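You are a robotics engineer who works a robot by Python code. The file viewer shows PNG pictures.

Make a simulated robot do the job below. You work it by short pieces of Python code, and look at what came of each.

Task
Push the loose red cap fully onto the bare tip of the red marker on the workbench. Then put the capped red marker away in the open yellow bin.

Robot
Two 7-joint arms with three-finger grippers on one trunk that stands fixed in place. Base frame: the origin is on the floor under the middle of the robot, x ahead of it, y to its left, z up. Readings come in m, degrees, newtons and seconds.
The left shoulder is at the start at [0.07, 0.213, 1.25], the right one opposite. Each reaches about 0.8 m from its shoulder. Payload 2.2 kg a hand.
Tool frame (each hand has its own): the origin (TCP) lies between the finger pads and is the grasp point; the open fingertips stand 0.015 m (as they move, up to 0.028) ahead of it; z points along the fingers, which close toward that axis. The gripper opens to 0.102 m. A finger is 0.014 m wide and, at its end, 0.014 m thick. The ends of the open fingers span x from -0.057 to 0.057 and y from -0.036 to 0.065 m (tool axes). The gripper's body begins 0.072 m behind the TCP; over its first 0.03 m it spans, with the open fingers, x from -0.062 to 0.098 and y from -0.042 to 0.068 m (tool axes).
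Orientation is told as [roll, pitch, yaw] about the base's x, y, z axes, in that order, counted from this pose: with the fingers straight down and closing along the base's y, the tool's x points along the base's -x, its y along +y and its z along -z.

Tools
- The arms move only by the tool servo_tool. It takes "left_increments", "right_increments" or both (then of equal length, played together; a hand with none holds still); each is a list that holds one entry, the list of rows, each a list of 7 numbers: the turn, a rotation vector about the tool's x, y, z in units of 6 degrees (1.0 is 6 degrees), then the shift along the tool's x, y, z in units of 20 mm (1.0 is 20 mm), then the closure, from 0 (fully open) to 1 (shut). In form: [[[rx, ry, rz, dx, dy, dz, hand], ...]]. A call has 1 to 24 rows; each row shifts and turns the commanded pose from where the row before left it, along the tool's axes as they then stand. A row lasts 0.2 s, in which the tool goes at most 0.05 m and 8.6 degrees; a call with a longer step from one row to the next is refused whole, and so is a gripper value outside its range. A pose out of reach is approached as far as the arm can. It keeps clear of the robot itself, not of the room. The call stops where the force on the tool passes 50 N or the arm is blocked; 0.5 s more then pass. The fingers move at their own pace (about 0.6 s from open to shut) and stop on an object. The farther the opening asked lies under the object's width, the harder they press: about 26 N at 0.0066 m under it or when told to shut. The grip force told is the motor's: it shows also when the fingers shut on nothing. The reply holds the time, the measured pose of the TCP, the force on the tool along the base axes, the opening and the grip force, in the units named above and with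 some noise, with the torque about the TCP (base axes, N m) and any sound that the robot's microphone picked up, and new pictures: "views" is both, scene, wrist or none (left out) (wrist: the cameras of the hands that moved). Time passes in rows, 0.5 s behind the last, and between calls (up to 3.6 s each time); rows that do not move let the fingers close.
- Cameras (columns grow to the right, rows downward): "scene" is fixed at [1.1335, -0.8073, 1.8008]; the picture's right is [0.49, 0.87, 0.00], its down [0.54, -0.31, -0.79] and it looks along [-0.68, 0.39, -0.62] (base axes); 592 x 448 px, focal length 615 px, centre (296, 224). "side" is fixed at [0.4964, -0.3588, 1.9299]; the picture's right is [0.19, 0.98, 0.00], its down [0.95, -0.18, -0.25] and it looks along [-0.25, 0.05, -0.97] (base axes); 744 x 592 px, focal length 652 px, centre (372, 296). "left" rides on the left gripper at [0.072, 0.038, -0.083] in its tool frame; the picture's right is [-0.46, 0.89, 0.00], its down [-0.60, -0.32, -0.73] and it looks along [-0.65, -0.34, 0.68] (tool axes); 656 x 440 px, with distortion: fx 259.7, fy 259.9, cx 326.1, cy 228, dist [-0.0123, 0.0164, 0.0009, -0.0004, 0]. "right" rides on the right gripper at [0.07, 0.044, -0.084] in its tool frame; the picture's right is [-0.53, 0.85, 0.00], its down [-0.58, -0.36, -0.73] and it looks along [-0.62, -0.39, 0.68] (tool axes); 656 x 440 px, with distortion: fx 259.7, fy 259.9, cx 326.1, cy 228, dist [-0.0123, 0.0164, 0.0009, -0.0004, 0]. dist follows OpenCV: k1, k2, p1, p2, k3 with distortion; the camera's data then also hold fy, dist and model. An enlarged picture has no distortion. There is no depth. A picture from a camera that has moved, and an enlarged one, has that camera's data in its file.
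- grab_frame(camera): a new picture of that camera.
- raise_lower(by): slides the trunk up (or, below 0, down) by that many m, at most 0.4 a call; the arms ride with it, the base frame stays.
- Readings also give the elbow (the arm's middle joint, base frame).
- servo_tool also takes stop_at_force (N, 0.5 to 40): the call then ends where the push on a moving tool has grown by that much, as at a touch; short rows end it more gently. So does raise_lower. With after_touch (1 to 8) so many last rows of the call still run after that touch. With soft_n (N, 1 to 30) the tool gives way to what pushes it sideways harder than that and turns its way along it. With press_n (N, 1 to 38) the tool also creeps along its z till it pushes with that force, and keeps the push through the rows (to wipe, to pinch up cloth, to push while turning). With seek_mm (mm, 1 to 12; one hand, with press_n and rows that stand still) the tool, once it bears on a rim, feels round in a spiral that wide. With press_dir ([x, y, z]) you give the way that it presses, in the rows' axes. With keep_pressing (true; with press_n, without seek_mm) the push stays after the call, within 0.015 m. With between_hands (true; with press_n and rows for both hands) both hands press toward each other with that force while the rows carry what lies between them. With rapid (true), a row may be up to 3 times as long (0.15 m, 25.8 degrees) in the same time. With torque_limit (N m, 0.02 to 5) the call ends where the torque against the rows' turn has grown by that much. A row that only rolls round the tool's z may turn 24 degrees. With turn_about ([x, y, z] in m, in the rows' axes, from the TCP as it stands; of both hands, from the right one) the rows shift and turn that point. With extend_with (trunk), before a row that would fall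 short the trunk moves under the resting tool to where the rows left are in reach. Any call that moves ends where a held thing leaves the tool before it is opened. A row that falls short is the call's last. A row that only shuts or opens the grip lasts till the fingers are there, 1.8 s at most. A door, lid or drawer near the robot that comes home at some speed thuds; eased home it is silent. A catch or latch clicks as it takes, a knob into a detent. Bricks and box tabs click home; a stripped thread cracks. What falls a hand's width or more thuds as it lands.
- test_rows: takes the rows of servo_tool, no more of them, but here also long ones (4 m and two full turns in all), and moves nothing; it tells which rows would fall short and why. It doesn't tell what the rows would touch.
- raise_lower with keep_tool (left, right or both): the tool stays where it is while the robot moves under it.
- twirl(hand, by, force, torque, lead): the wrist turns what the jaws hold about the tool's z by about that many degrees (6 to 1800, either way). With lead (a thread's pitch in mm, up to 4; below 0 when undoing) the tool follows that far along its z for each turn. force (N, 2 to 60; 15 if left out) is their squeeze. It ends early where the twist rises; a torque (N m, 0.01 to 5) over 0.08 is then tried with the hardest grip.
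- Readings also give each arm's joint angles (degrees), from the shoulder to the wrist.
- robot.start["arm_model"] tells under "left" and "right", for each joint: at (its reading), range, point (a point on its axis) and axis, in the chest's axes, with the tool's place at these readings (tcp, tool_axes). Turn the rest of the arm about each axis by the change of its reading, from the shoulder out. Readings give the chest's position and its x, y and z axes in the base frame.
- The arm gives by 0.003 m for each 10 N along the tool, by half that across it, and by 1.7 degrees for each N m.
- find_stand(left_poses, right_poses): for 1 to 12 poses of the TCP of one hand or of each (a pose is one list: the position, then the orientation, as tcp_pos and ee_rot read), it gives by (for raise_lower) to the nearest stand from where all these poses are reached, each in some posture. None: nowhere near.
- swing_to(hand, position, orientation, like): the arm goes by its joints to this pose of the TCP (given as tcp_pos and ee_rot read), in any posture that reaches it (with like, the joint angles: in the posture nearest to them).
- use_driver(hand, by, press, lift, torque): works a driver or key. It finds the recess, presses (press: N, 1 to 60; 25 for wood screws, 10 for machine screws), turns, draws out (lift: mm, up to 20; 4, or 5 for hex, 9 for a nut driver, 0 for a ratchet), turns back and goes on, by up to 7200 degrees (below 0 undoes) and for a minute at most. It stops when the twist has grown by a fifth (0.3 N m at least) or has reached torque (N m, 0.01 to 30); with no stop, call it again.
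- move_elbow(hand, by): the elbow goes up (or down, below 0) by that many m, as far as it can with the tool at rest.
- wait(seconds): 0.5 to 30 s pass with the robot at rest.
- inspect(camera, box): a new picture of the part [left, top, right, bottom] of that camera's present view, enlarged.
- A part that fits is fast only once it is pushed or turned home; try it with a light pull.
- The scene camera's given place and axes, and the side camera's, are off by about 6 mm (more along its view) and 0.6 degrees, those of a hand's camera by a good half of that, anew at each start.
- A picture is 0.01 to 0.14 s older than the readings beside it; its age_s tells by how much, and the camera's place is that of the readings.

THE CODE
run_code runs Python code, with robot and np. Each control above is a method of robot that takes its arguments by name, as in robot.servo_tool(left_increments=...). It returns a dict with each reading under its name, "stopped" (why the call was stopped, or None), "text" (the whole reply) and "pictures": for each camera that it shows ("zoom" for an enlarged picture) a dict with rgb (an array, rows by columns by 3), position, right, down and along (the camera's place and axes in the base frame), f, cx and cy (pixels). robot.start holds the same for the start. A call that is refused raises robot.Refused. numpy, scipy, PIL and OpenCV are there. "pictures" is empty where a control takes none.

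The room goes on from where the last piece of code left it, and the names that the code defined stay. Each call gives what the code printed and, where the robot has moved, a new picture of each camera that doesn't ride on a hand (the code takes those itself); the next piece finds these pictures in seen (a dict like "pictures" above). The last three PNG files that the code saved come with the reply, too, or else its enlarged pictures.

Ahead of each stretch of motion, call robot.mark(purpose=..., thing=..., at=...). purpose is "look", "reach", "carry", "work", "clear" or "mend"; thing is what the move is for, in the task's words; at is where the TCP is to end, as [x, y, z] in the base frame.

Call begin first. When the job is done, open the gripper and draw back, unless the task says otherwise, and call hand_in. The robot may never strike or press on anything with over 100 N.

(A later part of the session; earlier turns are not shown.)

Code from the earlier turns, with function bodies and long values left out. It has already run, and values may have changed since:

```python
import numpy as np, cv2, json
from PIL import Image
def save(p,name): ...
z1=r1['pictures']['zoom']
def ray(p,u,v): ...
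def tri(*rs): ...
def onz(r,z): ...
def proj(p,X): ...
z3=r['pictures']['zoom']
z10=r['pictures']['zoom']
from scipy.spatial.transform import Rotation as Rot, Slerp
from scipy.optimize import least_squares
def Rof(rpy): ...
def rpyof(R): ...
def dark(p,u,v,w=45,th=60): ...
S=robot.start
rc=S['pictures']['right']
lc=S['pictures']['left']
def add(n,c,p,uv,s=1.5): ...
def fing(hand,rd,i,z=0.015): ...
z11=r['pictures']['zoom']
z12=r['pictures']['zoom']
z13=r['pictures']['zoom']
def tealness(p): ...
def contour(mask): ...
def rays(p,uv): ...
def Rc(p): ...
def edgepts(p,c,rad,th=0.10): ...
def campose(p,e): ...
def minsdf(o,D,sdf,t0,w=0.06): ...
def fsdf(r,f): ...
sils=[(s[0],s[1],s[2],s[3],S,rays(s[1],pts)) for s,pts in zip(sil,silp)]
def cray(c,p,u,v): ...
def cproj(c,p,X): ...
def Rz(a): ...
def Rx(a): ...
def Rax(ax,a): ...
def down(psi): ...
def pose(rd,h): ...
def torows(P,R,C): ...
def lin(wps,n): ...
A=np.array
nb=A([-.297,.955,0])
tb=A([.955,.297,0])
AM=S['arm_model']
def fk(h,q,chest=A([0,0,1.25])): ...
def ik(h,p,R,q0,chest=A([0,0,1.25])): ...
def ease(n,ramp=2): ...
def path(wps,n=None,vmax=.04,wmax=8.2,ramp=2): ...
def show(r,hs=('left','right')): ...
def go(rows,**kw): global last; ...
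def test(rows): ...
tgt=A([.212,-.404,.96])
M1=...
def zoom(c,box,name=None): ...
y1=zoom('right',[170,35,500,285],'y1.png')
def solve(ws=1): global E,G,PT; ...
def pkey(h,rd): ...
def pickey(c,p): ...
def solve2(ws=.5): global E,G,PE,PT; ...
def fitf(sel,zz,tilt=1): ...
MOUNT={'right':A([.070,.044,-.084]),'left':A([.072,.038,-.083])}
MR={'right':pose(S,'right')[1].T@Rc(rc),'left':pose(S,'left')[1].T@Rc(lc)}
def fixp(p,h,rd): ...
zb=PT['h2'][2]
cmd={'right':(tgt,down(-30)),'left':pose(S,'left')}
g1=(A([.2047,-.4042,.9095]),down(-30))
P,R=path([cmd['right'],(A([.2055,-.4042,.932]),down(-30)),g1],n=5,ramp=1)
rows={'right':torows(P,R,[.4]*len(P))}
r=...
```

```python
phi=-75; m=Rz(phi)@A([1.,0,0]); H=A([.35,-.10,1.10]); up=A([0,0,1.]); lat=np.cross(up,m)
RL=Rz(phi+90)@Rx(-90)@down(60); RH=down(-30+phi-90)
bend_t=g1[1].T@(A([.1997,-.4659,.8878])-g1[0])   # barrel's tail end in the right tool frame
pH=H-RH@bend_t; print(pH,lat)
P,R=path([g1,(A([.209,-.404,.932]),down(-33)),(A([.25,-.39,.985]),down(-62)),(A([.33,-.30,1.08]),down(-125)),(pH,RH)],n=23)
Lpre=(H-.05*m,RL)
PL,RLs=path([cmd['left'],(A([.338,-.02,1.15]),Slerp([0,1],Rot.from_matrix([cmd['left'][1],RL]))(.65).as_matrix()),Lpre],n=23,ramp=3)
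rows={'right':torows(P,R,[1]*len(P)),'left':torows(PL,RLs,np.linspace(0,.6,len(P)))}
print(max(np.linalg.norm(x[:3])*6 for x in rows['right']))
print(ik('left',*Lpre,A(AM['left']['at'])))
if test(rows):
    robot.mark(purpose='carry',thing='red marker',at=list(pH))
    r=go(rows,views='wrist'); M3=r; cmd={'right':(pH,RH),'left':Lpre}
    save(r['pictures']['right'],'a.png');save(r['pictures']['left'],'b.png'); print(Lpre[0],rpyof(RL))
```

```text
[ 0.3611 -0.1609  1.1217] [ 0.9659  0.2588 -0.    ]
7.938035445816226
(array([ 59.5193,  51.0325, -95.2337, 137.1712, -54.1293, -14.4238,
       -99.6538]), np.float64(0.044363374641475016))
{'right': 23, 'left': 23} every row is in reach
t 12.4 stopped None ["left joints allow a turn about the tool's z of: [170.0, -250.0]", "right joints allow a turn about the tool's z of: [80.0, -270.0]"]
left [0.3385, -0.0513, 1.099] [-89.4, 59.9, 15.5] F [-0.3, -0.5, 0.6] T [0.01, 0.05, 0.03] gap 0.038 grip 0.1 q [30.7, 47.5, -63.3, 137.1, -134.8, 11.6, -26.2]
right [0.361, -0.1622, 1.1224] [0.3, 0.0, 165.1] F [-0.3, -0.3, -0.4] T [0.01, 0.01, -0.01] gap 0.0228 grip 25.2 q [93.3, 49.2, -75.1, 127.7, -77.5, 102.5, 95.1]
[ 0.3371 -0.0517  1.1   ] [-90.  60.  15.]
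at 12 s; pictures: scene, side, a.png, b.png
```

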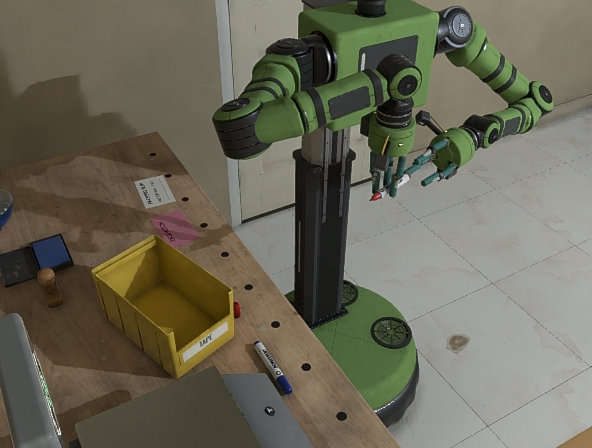

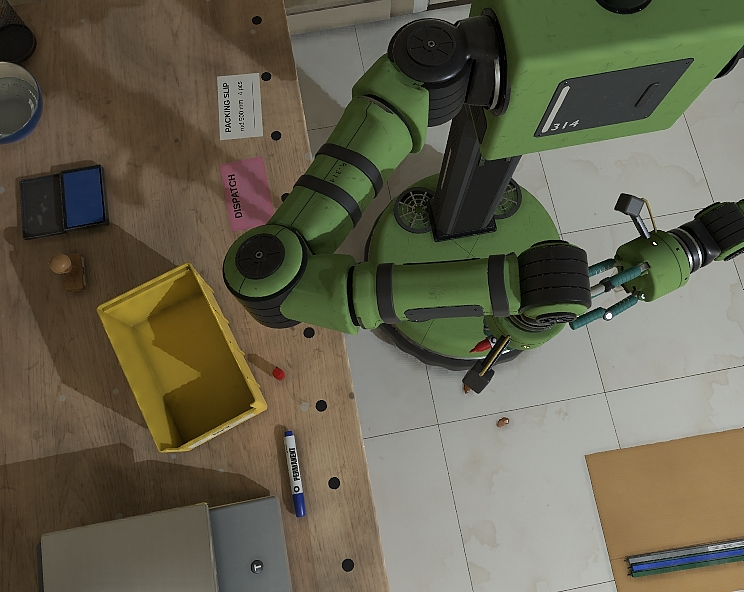

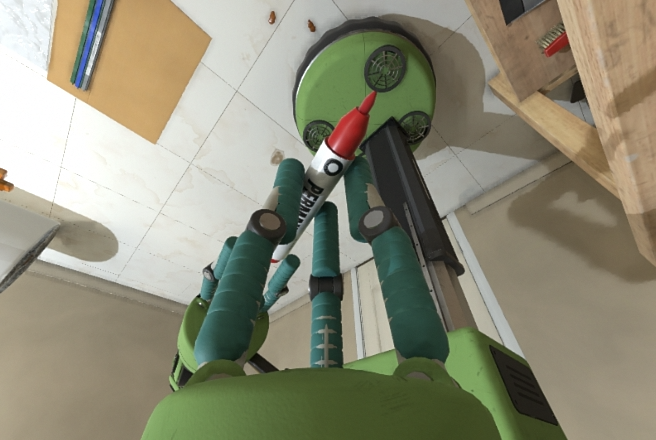

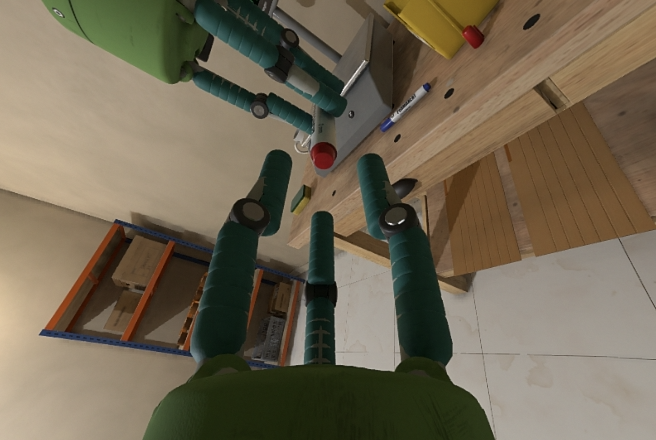

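```python
def hz(h,box,rd,name=None): return fixp(zoom(h,box,name),h,rd)
def draw(c,p,pts,name,col=(0,255,255)):
    im=np.asarray(p['rgb']).astype(np.uint8).copy()
    for X in pts:
        q=cproj(c,p,X); cv2.circle(im,(int(round((q[0]-.5)*8)),int(round((q[1]-.5)*8))),10,col,-1,cv2.LINE_AA,3)
    Image.fromarray(im).save(name)
def around(c,X,w,hgt=None):
    p=S['pictures'][c];q=cproj(c,p,X);hgt=hgt or w*.76;return [q[0]-w/2,q[1]-hgt/2,q[0]+w/2,q[1]+hgt/2]
u1=hz('left',[235,85,415,225],M3);u2=zoom('scene',around('scene',H,100));u3=zoom('side',around('side',H,124))
tl,Rl=pose(M3,'left')
ax=[tl+Rl[:,2]*s for s in (0,.01,.02,.028,.042,.05,.06,.07,.08,.09,.1,.136,.164)]
draw('left',u1,ax,'a.png');draw('scene',u2,ax,'b.png');draw('side',u3,ax,'c.png')
```

```text
at 12 s; pictures: a.png, b.png, c.png
```

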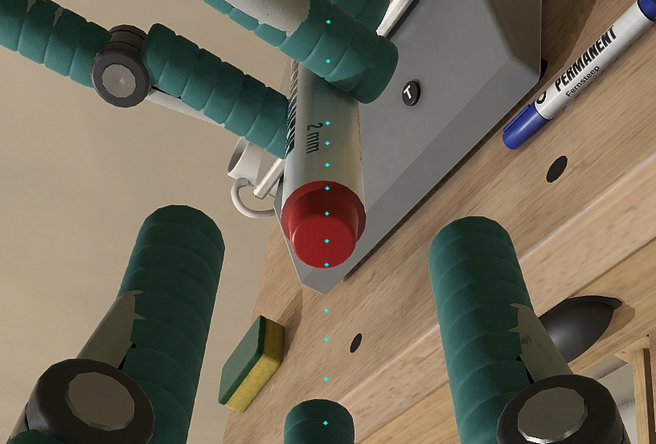

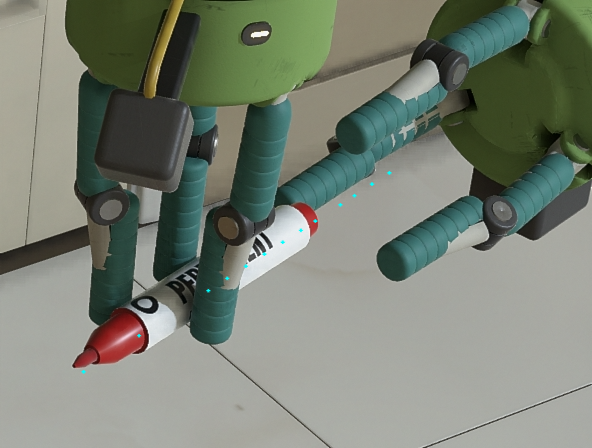

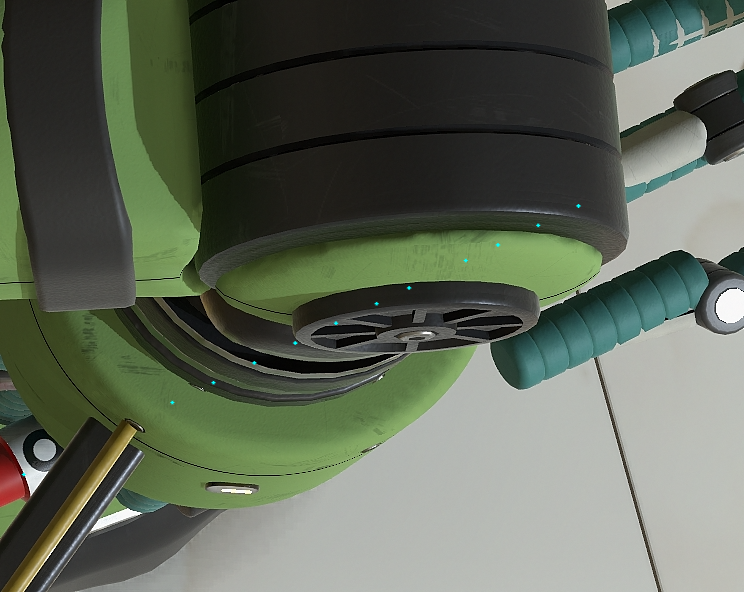

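```python
Lg=(H+.0014*up-.0013*lat+.001*m,RL)
P,R=path([cmd['left'],Lg],n=4,ramp=1)
rows={'left':torows(P,R,[.6,.6,.6,.63,.68])+[[0]*6+[.78],[0]*6+[.88],[0]*6+[1.]]}
robot.mark(purpose='reach',thing='red marker',at=list(Lg[0]))
r=go(rows,views='wrist'); cmd['left']=Lg; M4=r
save(r['pictures']['left'],'a.png'); zoom('scene',around('scene',H+.03*m,100),'b.png')
```

```text
t 14.8 stopped None ["left joints allow a turn about the tool's z of: [170.0, -230.0]"]
left [0.3498, -0.0997, 1.1028] [-89.2, 59.9, 15.6] F [0.0, 1.0, -0.2] T [0.04, -0.01, -0.01] gap 0.0132 grip 25.9 q [29.9, 34.3, -61.3, 132.0, -138.7, 20.3, -26.0]
right [0.3613, -0.1624, 1.1229] [0.0, 0.1, 165.1] F [-1.0, 0.1, 1.0] T [0.06, 0.01, -0.02] gap 0.0228 grip 25.0 q [93.3, 49.3, -75.0, 127.6, -77.4, 102.4, 94.8]
at 15 s; pictures: scene, side, a.png, b.png
```

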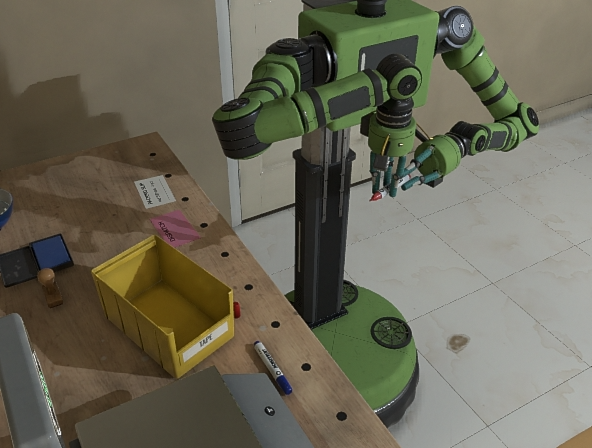

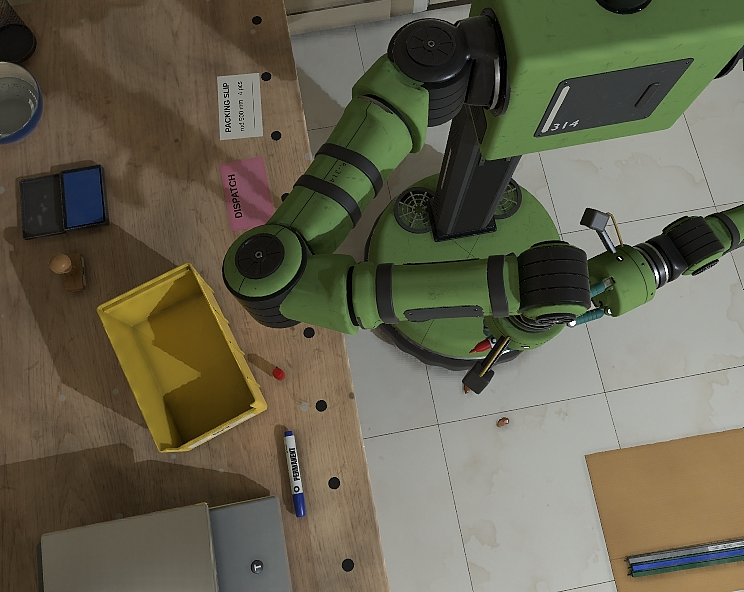

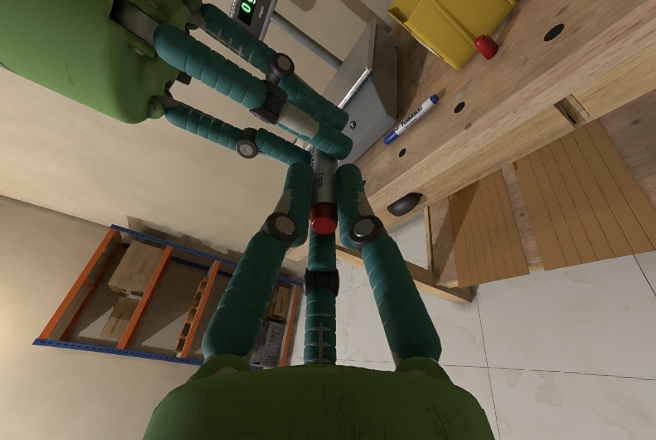

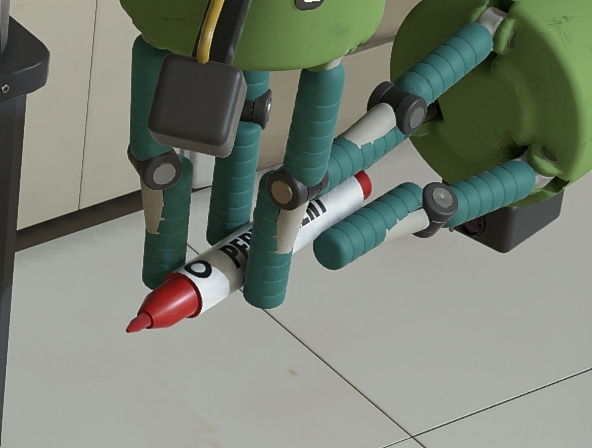

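```python
capb=A([.3291,-.4789,.8797])
rb=onz(cray('side',z3,270,432),zb);print('rib foot',rb,(capb-rb)@nb)
for uv in ((178,362),(187,366)): print(tri(cray('side',z3,*uv),(rb-.002*nb,up)))
print('rim',(capb-onz(cray('side',z3,155,362),1.006))@nb,(capb-PT['bC'])@nb,(capb-PT['bA'])@nb)
def cappose(psi,tilt=7):
    Rc_=Rax(tb,-tilt)@down(psi);return capb+up*.020+Rc_[:,2]*(.011-.027),Rc_
Rmate=Rax(lat,90)@down(-75);print(Rmate[:,2],m)
for psi in (17,10,3):
    gc=cappose(psi);pre=(gc[0]-gc[1][:,2]*.05,gc[1])
    w=[cmd['right'],(pH+up*.03+m*.004,RH),(pH+up*.035+m*.04,down(-170)),(A([.36,-.32,1.10]),down(-95)),(A([.33,-.43,1.02]),down(-25)),pre,gc,pre,(H+m*.19,Rmate),(H+m*.12,Rmate),(H+m*.16,Rmate),(H+m*.065+up*.06,down(-75)),(H+m*.062+up*.02,down(-75))]
    P,R=lin(w,[1,1,3,3,2,1,1,4,1,1,3,1])
    print(psi,end=' ');test({'right':torows(P,R,[.6]*len(P))})
```

```text
rib foot [ 0.3419 -0.5124  0.8797] 0.03581096491187782
(array([ 0.3415, -0.5133,  0.9922]), [0.0014647259559829764, 0.0014647259559830005])
(array([ 0.3413, -0.5132,  0.9834]), [0.0016497352039696479, 0.0016497352039697522])
rim 0.0378138271254008 0.03855530332416193 0.03857734962323016
[-0.2588  0.9659 -0.    ] [ 0.2588 -0.9659  0.    ]
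17 {'right': 22} every row is in reach
10 {'right': 22} every row is in reach
3 {'right': 22} every row is in reach
at 15 s; pictures: scene, side
```

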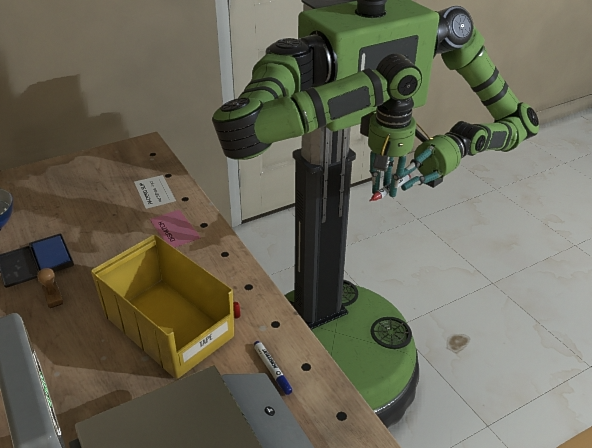

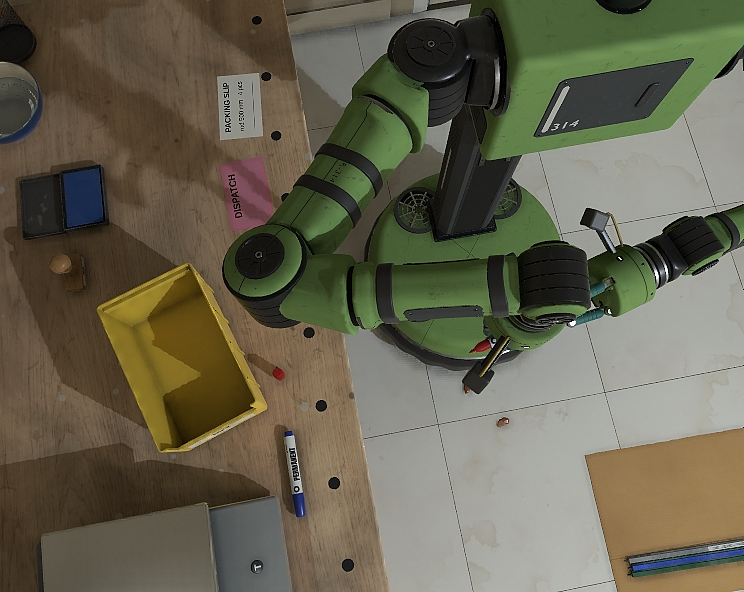

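```python
gc=cappose(14);pre=(gc[0]-gc[1][:,2]*.045,gc[1])
mid=(pH+up*.036+m*.045,down(-162))
P,R=path([(pH+m*.002,RH),(pH+up*.028+m*.005,RH),mid],n=7,vmax=.016,wmax=8,ramp=1)
rows1={'right':torows([pH,pH+m*.001]+P,[RH,RH]+R,[1,.65]+[.6]*len(P))}
for p_,r_ in zip(P,R): print(p_-pH,rpyof(r_))
P,R=path([mid,(A([.365,-.33,1.115]),down(-90)),(A([.335,-.425,1.03]),Rax(tb,-5)@down(-22)),pre],n=23,ramp=2)
rows2={'right':torows(P,R,[.6]*len(P))}
print([max(np.linalg.norm(x[:3])*6 for x in rr['right']) for rr in (rows1,rows2)])
print([(round((p_-PT['bC'])@nb,3),round(p_[2],3)) for p_ in P[-8:]])
if max(np.linalg.norm(x[:3])*6 for rr in (rows1,rows2) for x in rr['right'])<8.55:
    robot.mark(purpose='clear',thing='red marker',at=list(mid[0]))
    r=go(rows1); cmd['right']=mid
    if not r['stopped'] and r['left_finger_gap']>.011:
        robot.mark(purpose='reach',thing='red cap',at=list(gc[0]))
        r=go(rows2,views='wrist'); cmd['right']=pre; M5=r; print(pre[0],rpyof(pre[1]))
        v1=hz('right',[200,70,470,250],M5)
        draw('right',v1,[capb,capb+up*.034],'a.png'); save(r['pictures']['right'],'b.png')
        v2=hz('left',[180,55,465,245],M5,'c.png')
```

```text
[ 0.0005 -0.0019  0.    ] [  0.   0. 165.]
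[ 0.0006 -0.0021  0.0079] [  0.   0. 165.]
[ 0.001  -0.0036  0.0235] [  0.   0. 165.]
[ 0.002  -0.0075  0.0304] [  0.       0.     170.5061]
[ 0.0038 -0.0143  0.0332] [  0.       0.     178.3615]
[ 0.0065 -0.0241  0.035 ] [   0.        0.     -173.7831]
[ 0.0098 -0.0365  0.0359] [   0.        0.     -165.9277]
[ 0.0116 -0.0435  0.036 ] [   0.    0. -162.]
[np.float64(7.8553898842842464), np.float64(8.3911890915763)]
[(np.float64(0.105), np.float64(1.052)), (np.float64(0.095), np.float64(1.039)), (np.float64(0.085), np.float64(1.026)), (np.float64(0.075), np.float64(1.012)), (np.float64(0.066), np.float64(0.995)), (np.float64(0.056), np.float64(0.978)), (np.float64(0.049), np.float64(0.966)), (np.float64(0.046), np.float64(0.96))]
t 17.1 stopped None ["right joints allow a turn about the tool's z of: [120.0, -220.0]"]
left [0.3498, -0.0998, 1.1033] [-89.2, 59.9, 15.5] F [0.4, 0.6, 0.7] T [0.02, -0.02, 0.03] gap 0.0132 grip 25.3 q [29.9, 34.3, -61.2, 132.0, -138.7, 20.2, -26.0]
right [0.3726, -0.2073, 1.1559] [-0.2, 0.0, -162.2] F [-0.3, -0.2, -0.6] T [-0.01, 0.01, 0.0] gap 0.0388 grip 0.0 q [100.8, 56.4, -77.1, 123.4, -72.4, 104.5, 52.2]
t 22.0 stopped None ["right joints allow a turn about the tool's z of: [340.0, 0.0]"]
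left [0.3498, -0.0997, 1.1032] [-89.3, 59.9, 15.5] F [0.2, -0.3, 0.2] T [-0.01, 0.0, 0.0] gap 0.0132 grip 26.4 q [29.9, 34.4, -61.3, 132.0, -138.8, 20.2, -26.0]
right [0.3279, -0.4735, 0.9599] [-7.1, -0.4, 13.9] F [0.7, -0.6, -0.4] T [0.02, -0.02, -0.01] gap 0.0388 grip 0.0 q [73.3, 97.4, -90.5, 117.4, -103.5, 74.5, -171.1]
[ 0.3269 -0.4718  0.9602] [-6.9887 -0.399  14.0244]
at 22 s; pictures: scene, side, a.png, b.png, c.png
```

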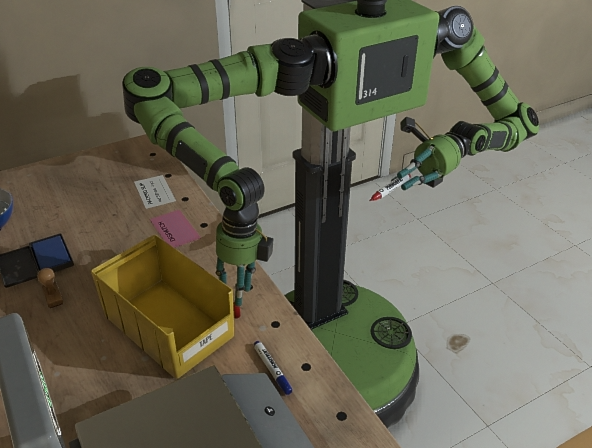

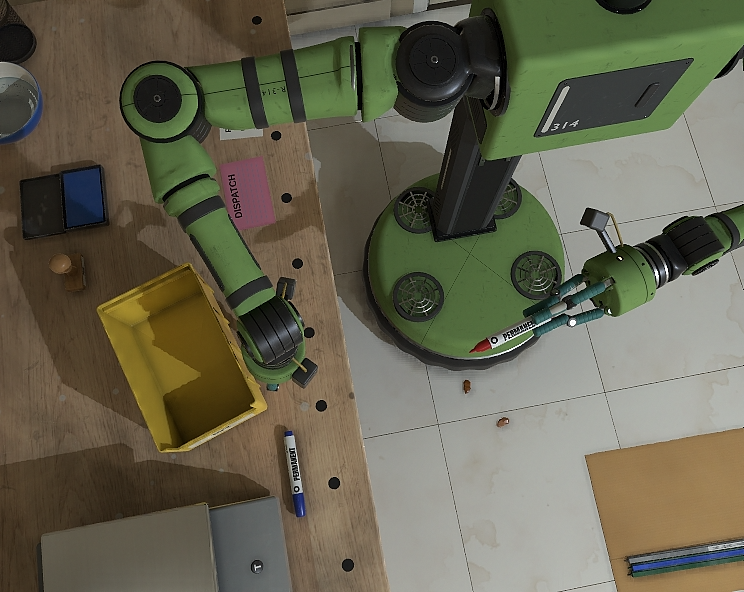

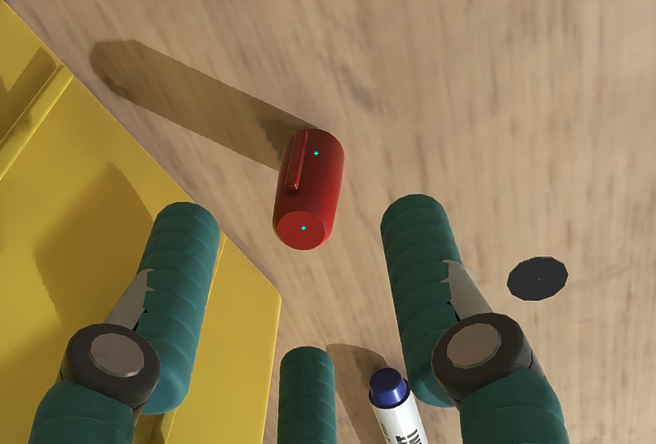

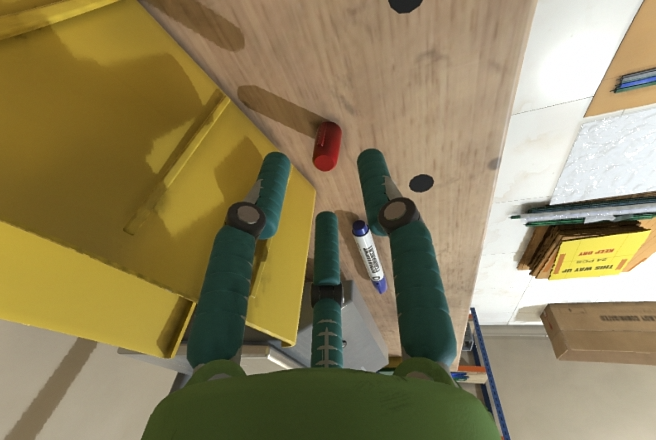

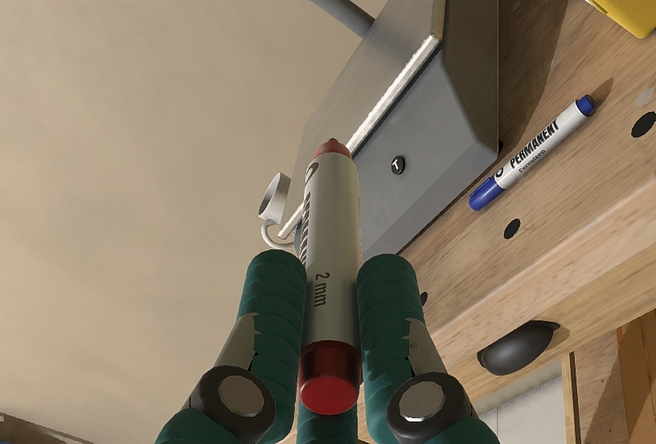

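```python
ct=onz(cray('right',v1,301,230),capb[2]+.034); d=ct-(capb+up*.034)-(pose(M5,'right')[0]-pre[0]); print(d)
g=cappose(12); gc=(g[0]+d,g[1])
P,R=path([cmd['right'],gc],n=5,ramp=1)
rows={'right':torows(P,R,[.6,.6,.6,.6,.63,.66])}
if test(rows):
    robot.mark(purpose='reach',thing='red cap',at=list(gc[0]))
    r=go(rows,stop_at_force=4); hz('right',[200,100,470,280],r,'a.png')
    if not r['stopped']:
        cmd['right']=gc
        r=go({'right':[[0]*6+[c] for c in (.74,.81,.88,1.)]}); M6=r
        hz('right',[200,100,470,280],r,'b.png'); zoom('scene',[185,245,295,335],'c.png')
```

```text
[-0.0006  0.0009  0.0003]
{'right': 5} every row is in reach
t 24.2 stopped None ["right joints allow a turn about the tool's z of: [340.0, 0.0]"]
left [0.3497, -0.0996, 1.1032] [-89.3, 59.9, 15.5] F [-0.8, 0.1, 0.0] T [0.06, -0.03, 0.01] gap 0.0132 grip 25.9 q [29.9, 34.4, -61.3, 132.0, -138.8, 20.2, -26.0]
right [0.3288, -0.4777, 0.916] [-6.8, -0.7, 12.1] F [-0.2, -0.2, 0.0] T [0.03, 0.0, 0.01] gap 0.0329 grip 0.0 q [68.8, 94.3, -94.4, 113.2, -106.6, 66.6, -168.3]
t 26.0 stopped None ["right joints allow a turn about the tool's z of: [340.0, 0.0]"]
left [0.3497, -0.0996, 1.1032] [-89.3, 59.9, 15.5] F [0.6, 0.3, -0.6] T [-0.01, 0.0, -0.01] gap 0.0132 grip 25.7 q [29.9, 34.4, -61.3, 132.0, -138.8, 20.2, -26.0]
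right [0.3289, -0.4778, 0.9158] [-6.8, -0.7, 12.1] F [0.5, 0.0, 0.0] T [-0.01, 0.0, -0.02] gap 0.0129 grip 26.4 q [68.7, 94.3, -94.4, 113.1, -106.6, 66.5, -168.3]
at 26 s; pictures: scene, side, a.png, b.png, c.png
```

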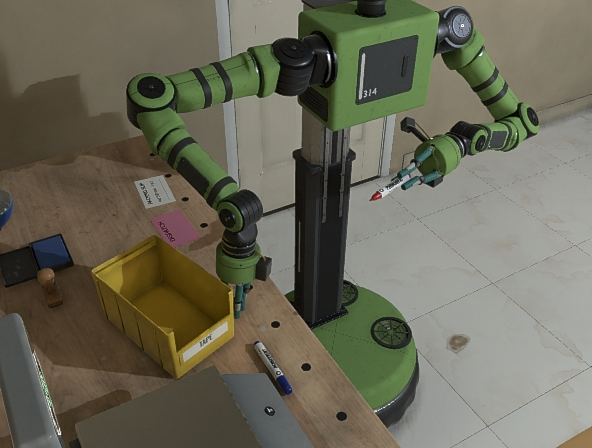

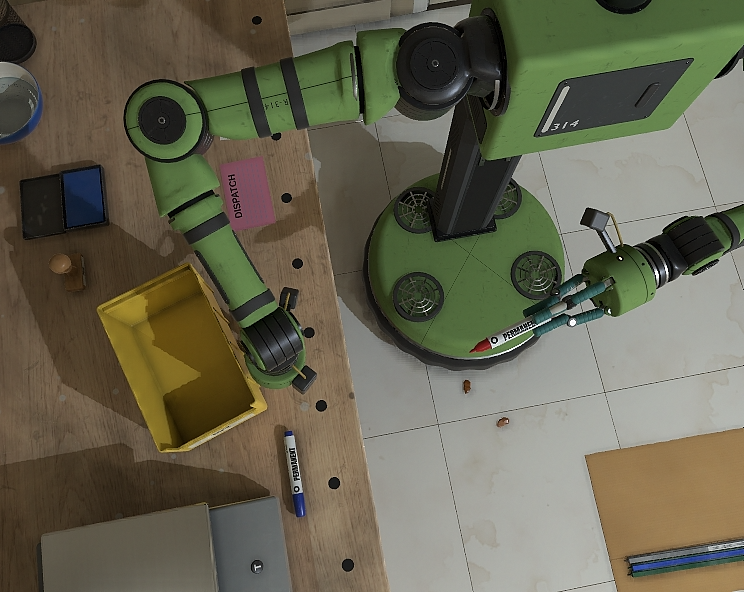

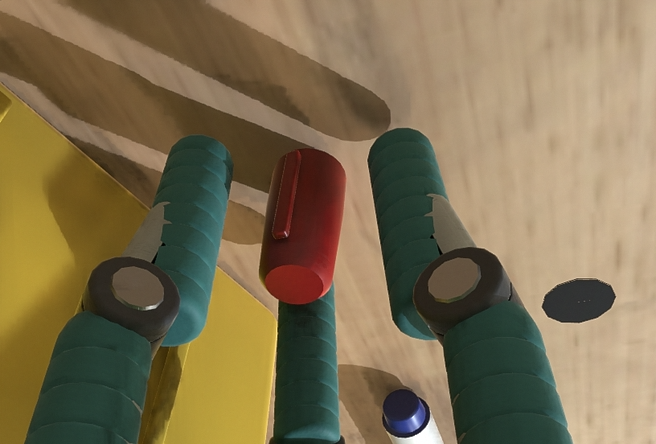

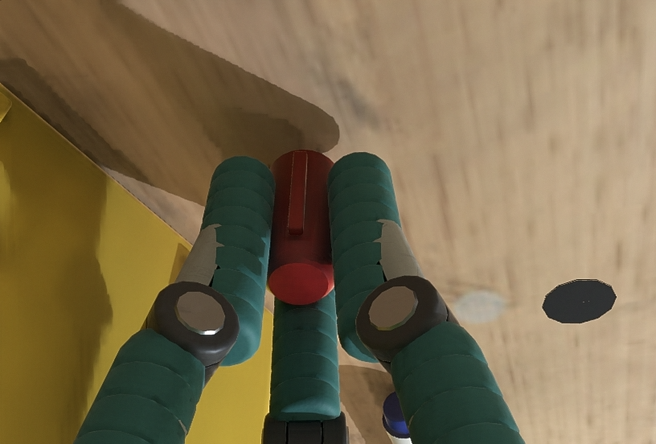

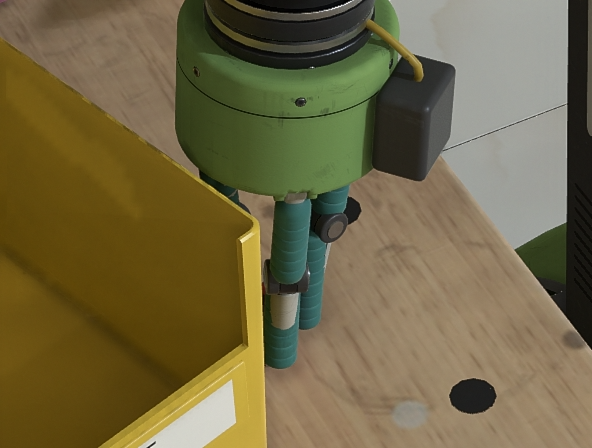

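```python
def handpts(gap=.014):
    th=np.radians(np.arange(0,360,15));o=[]
    for z,rr in [(-.072,.042),(-.09,.042),(-.11,.042),(-.125,.042),(-.15,.036),(-.18,.04),(-.213,.045),(-.25,.04)]: o+=[[rr*np.cos(a),rr*np.sin(a),z] for a in th]
    for a in np.radians([90,210,330]):
        u=A([np.cos(a),np.sin(a),0]);Rf=gap/2+.007
        for rad,z,rr in [(Rf,.028,.007),(Rf,0,.007),(Rf+.008,-.022,.011),((Rf+.04)/2,-.047,.009)]: o+=[u*rad+[rr*np.cos(b),rr*np.sin(b),z] for b in th[::3]]
    for a,r0,r1,w,z0,z1 in [(32,.072,.107,.012,-.073,-.105),(150,.042,.064,.015,-.077,-.117)]:
        u=A([np.cos(np.radians(a)),np.sin(np.radians(a)),0]);v=np.cross([0,0,1],u)
        o+=[u*rr+v*ww+[0,0,z] for rr in (r0,r1) for ww in (-w,w) for z in (z0,z1)]
    return A(o)
binc=(PT['bA']+PT['bB']+PT['bC']+PT['bD'])/4; binh=A([.116,.0725]); print(binc)
def bindist(X):
    q=np.abs(np.c_[(X-binc)@tb,(X-binc)@nb])-(binh-.002)
    d=np.abs(np.linalg.norm(np.maximum(q,0),axis=1)+np.minimum(q.max(1),0))-.002
    return np.hypot(np.maximum(d,0),np.maximum(X[:,2]-1.007,0)).min()
tl,Rl=pose(M6,'left'); ml=Rl[:,2]; print(ml,m)
Rm=Rot.align_vectors([-ml],[Rmate[:,2]])[0].as_matrix()@Rmate
pm=(tl+ml*.161-A([.0005,-.0013,0]),Rm)
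sl=Slerp([0,1],Rot.from_matrix([gc[1],Rm]));f_=lambda t:sl(t).as_matrix()
P,R=path([gc,(gc[0]+up*.035+nb*.012,f_(.01)),(gc[0]+up*.085+nb*.05+tb*.015,f_(.22)),(pm[0]+ml*.045-up*.018,f_(.76)),pm],n=18)
hp=handpts()
print([round(bindist(p_+hp@r_.T),3) for p_,r_ in zip(P,R)]); print([round(min(((p_+hp@r_.T-tl)@ml).min(),(p_+r_[:,2]*.036-tl)@ml)-.113,3) for p_,r_ in zip(P,R)])
rows={'right':torows(P,R,[1]*len(P))};print(max(np.linalg.norm(x[:3])*6 for x in rows['right']))
if test(rows) and min(bindist(p_+hp@r_.T) for p_,r_ in zip(P,R))>.004:
    robot.mark(purpose='carry',thing='red cap',at=list(pm[0]))
    r=go(rows); M7=r; cmd['right']=pm
    J=tl+ml*.118
    w1=zoom('scene',around('scene',J,100),'a.png');w2=zoom('side',around('side',J,124),'b.png')
    w3=hz('right',[230,70,425,200],r);w4=hz('left',[250,60,400,160],r)
    Image.fromarray(np.vstack([w3['rgb'],w4['rgb']]).astype(np.uint8)).save('c.png')
```

```text
[ 0.2912 -0.6065  1.0049]
[ 0.257  -0.9664 -0.0061] [ 0.2588 -0.9659  0.    ]
[np.float64(0.008), np.float64(0.012), np.float64(0.029), np.float64(0.041), np.float64(0.049), np.float64(0.059), np.float64(0.07), np.float64(0.079), np.float64(0.089), np.float64(0.1), np.float64(0.112), np.float64(0.124), np.float64(0.134), np.float64(0.137), np.float64(0.135), np.float64(0.122), np.float64(0.1), np.float64(0.086), np.float64(0.079)]
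[np.float64(0.163), np.float64(0.159), np.float64(0.15), np.float64(0.141), np.float64(0.132), np.float64(0.124), np.float64(0.117), np.float64(0.113), np.float64(0.11), np.float64(0.108), np.float64(0.101), np.float64(0.088), np.float64(0.075), np.float64(0.063), np.float64(0.05), np.float64(0.036), np.float64(0.023), np.float64(0.015), np.float64(0.011)]
8.080064382258174
{'right': 18} every row is in reach
t 30.0 stopped None ["right joints allow a turn about the tool's z of: [300.0, -70.0]"]
left [0.3496, -0.0995, 1.1032] [-89.2, 59.9, 15.5] F [0.2, 0.1, -1.2] T [0.0, 0.0, 0.06] gap 0.0132 grip 26.1 q [29.9, 34.4, -61.2, 132.1, -138.7, 20.3, -25.9]
right [0.3907, -0.2555, 1.1023] [-159.2, 89.6, 125.7] F [-0.1, 0.2, 0.1] T [0.01, -0.04, 0.0] gap 0.0129 grip 25.9 q [64.0, 70.8, -84.1, 82.3, -6.7, 92.9, -109.5]
at 30 s; pictures: scene, side, a.png, b.png, c.png
```

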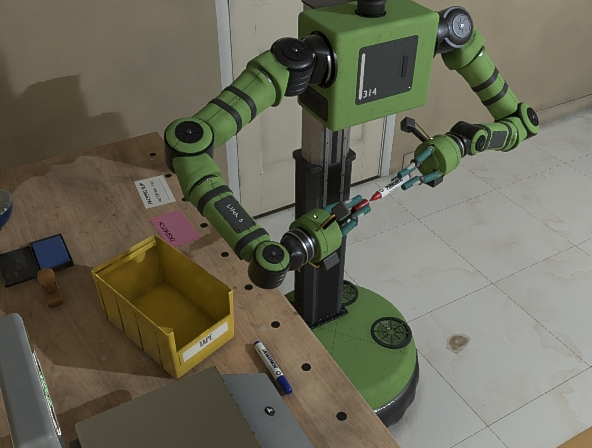

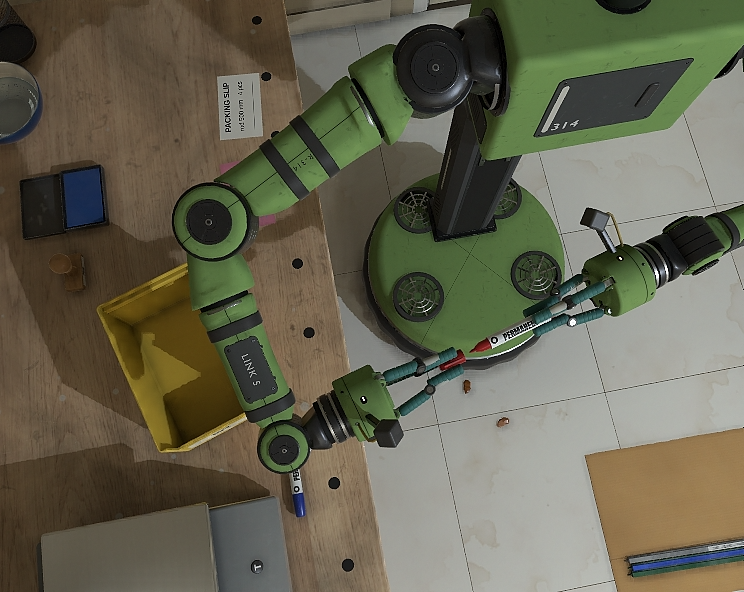

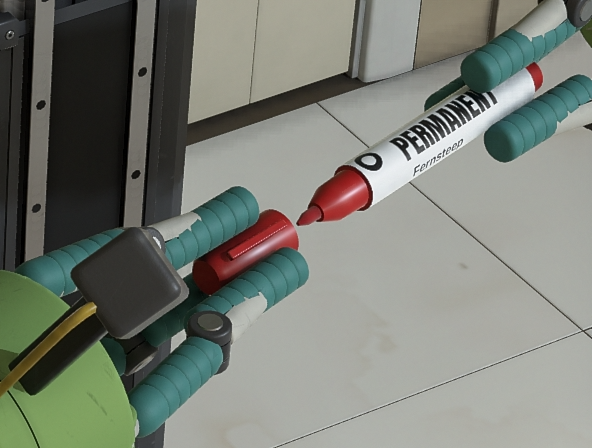

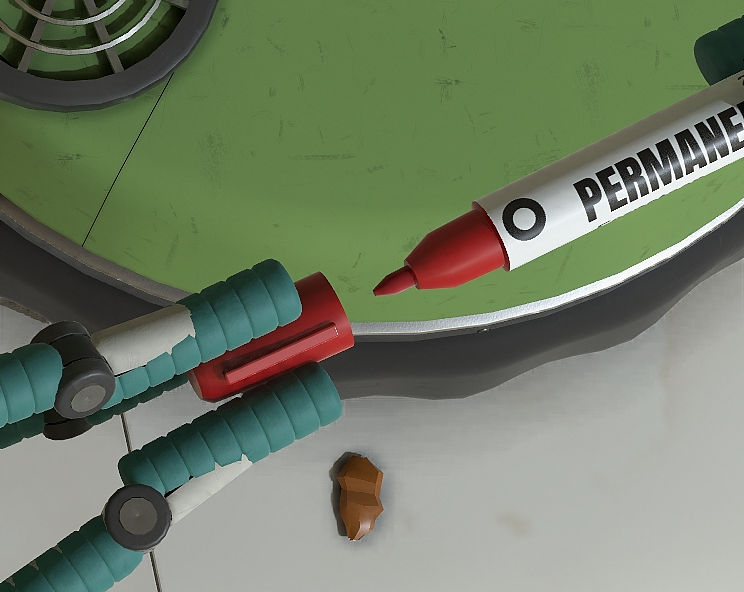

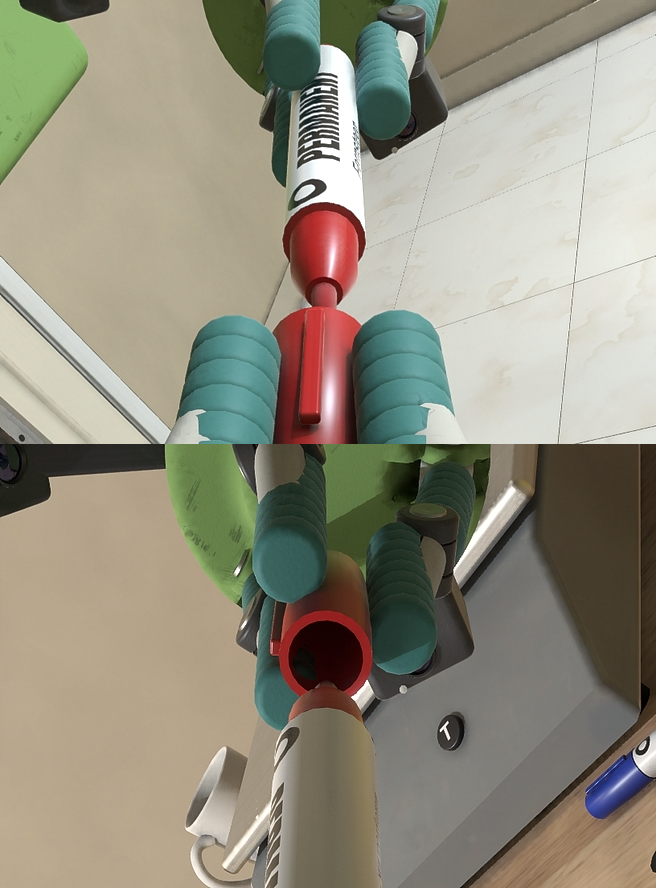

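```python
Rm2=Rz(.7)@Rm
p0=pm[0]+.00065*lat-.0004*up+(Rm[:,2]-Rm2[:,2])*.036
ss=[5,10,15,20,25,29,32,34,36,38,40,42,44,46,48]
P=[pm[0]]+[p0-ml*s/1000 for s in ss];R=[Rm]+[Rm2]*len(ss)
robot.mark(purpose='work',thing='red cap',at=list(p0-ml*.037))
r=go({'right':torows(P,R,[1]*len(P))},stop_at_force=16); M8=r
def look(r):
    global w1,w2,w3,w4
    print('hands apart',(pose(r,'right')[0]-pose(r,'left')[0])@ml,'was',(pose(M7,'right')[0]-pose(M7,'left')[0])@ml)
    J=tl+ml*.07
    w1=zoom('scene',around('scene',J,100),'a.png');w2=zoom('side',around('side',J,124),'b.png')
    w3=hz('right',[230,90,425,220],r);w4=hz('left',[200,90,440,250],r)
    Image.fromarray(np.vstack([w3['rgb'],w4['rgb']]).astype(np.uint8)).save('c.png')
look(r)
```

```text
t 33.4 stopped None ["right joints allow a turn about the tool's z of: [300.0, -70.0]", 'heard: snap']
left [0.3484, -0.0965, 1.1027] [-89.2, 59.9, 15.6] F [-3.4, 13.7, -0.2] T [0.01, 0.0, 0.03] gap 0.0132 grip 26.1 q [29.7, 35.4, -61.1, 132.6, -138.6, 19.8, -26.0]
right [0.3795, -0.2154, 1.1012] [-149.9, 89.7, 135.6] F [3.6, -13.8, 1.0] T [-0.01, 0.02, 0.1] gap 0.0129 grip 26.2 q [65.1, 71.0, -86.4, 90.9, -6.4, 84.6, -109.7]
hands apart 0.12290587956169123 was 0.1613253503001475
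at 33 s; pictures: scene, side, a.png, b.png, c.png
```

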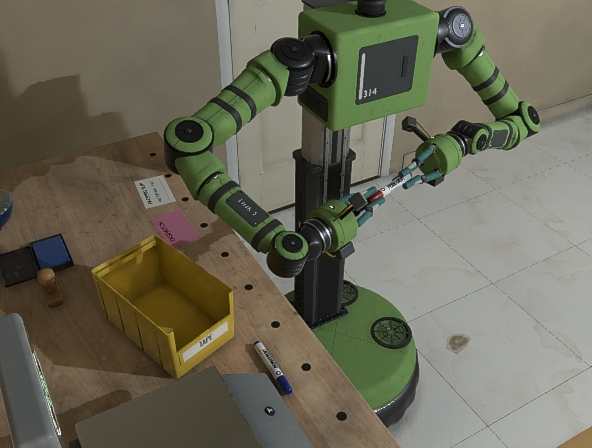

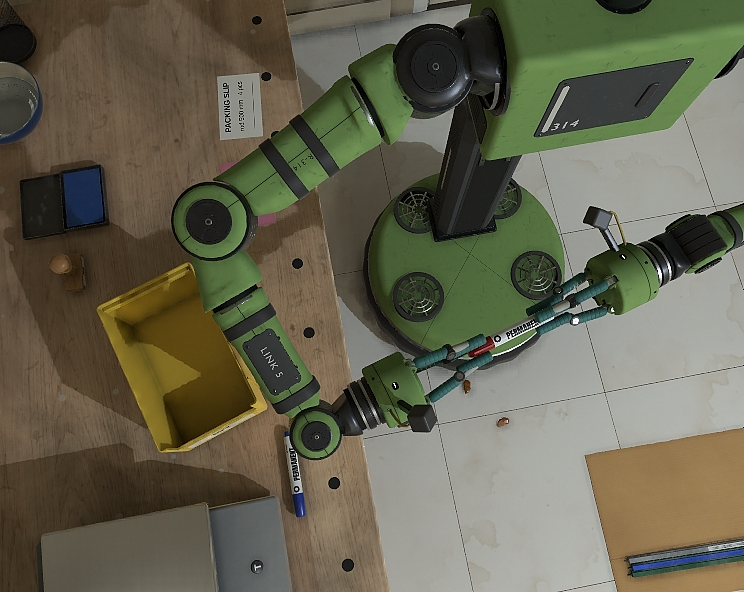

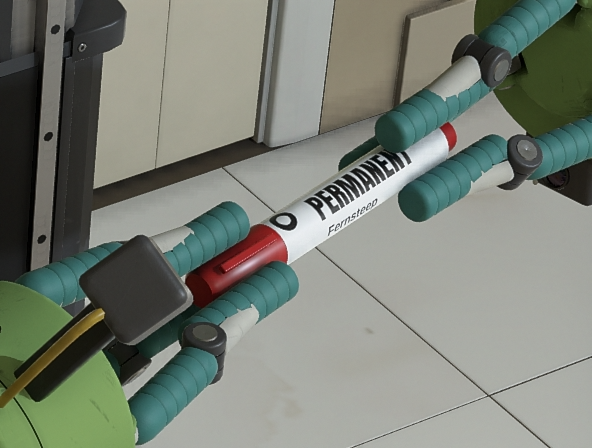

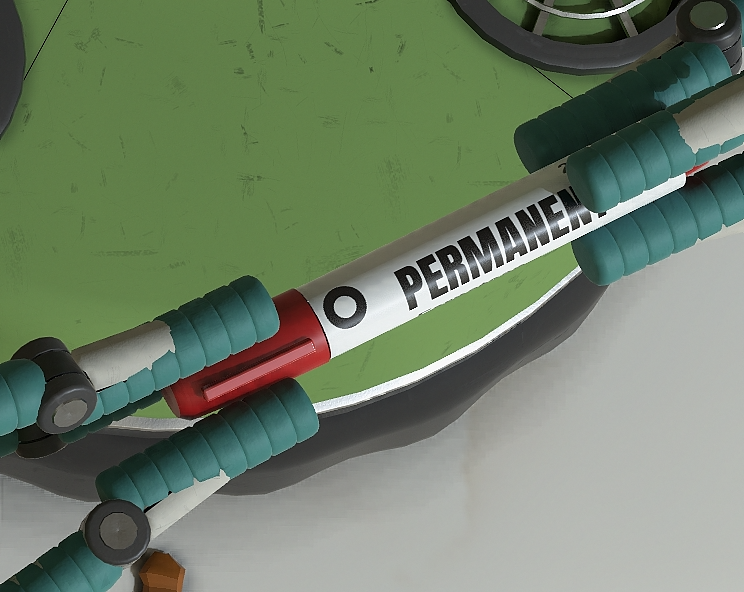

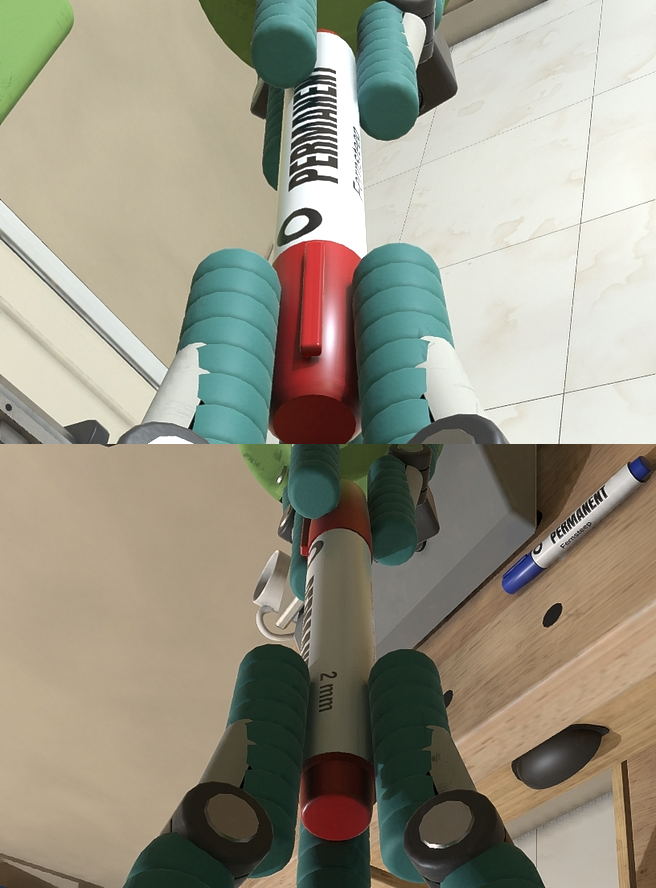

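```python
ss=[48,44,40.5,38,36.7,36.7,36.7]
P=[p0-ml*s/1000 for s in ss]
robot.mark(purpose='work',thing='red cap',at=list(P[-1]))
r=go({'right':torows(P,[Rm2]*len(P),[1]*len(P))}); M9=r; cmd['right']=(P[-1],Rm2)
print('pull on right',-A(r['right_contact_force'])@ml,'on left',A(r['left_contact_force'])@ml)
look(r)
```

```text
t 34.7 stopped None ["right joints allow a turn about the tool's z of: [300.0, -70.0]"]
left [0.3499, -0.1001, 1.1014] [-89.2, 59.9, 15.6] F [-0.2, 0.7, 0.5] T [-0.02, 0.01, 0.03] gap 0.0132 grip 26.4 q [29.8, 34.3, -61.2, 132.1, -138.9, 20.3, -26.0]
right [0.3834, -0.22, 1.1008] [-152.4, 89.5, 133.4] F [-0.7, 0.0, 0.7] T [-0.01, -0.02, 0.1] gap 0.0129 grip 25.8 q [64.9, 70.8, -86.1, 89.7, -6.5, 86.0, -109.7]
pull on right 0.18421217038176635 on left -0.7309383254246979
hands apart 0.1244836283154671 was 0.1613253503001475
at 35 s; pictures: scene, side, a.png, b.png, c.png
```

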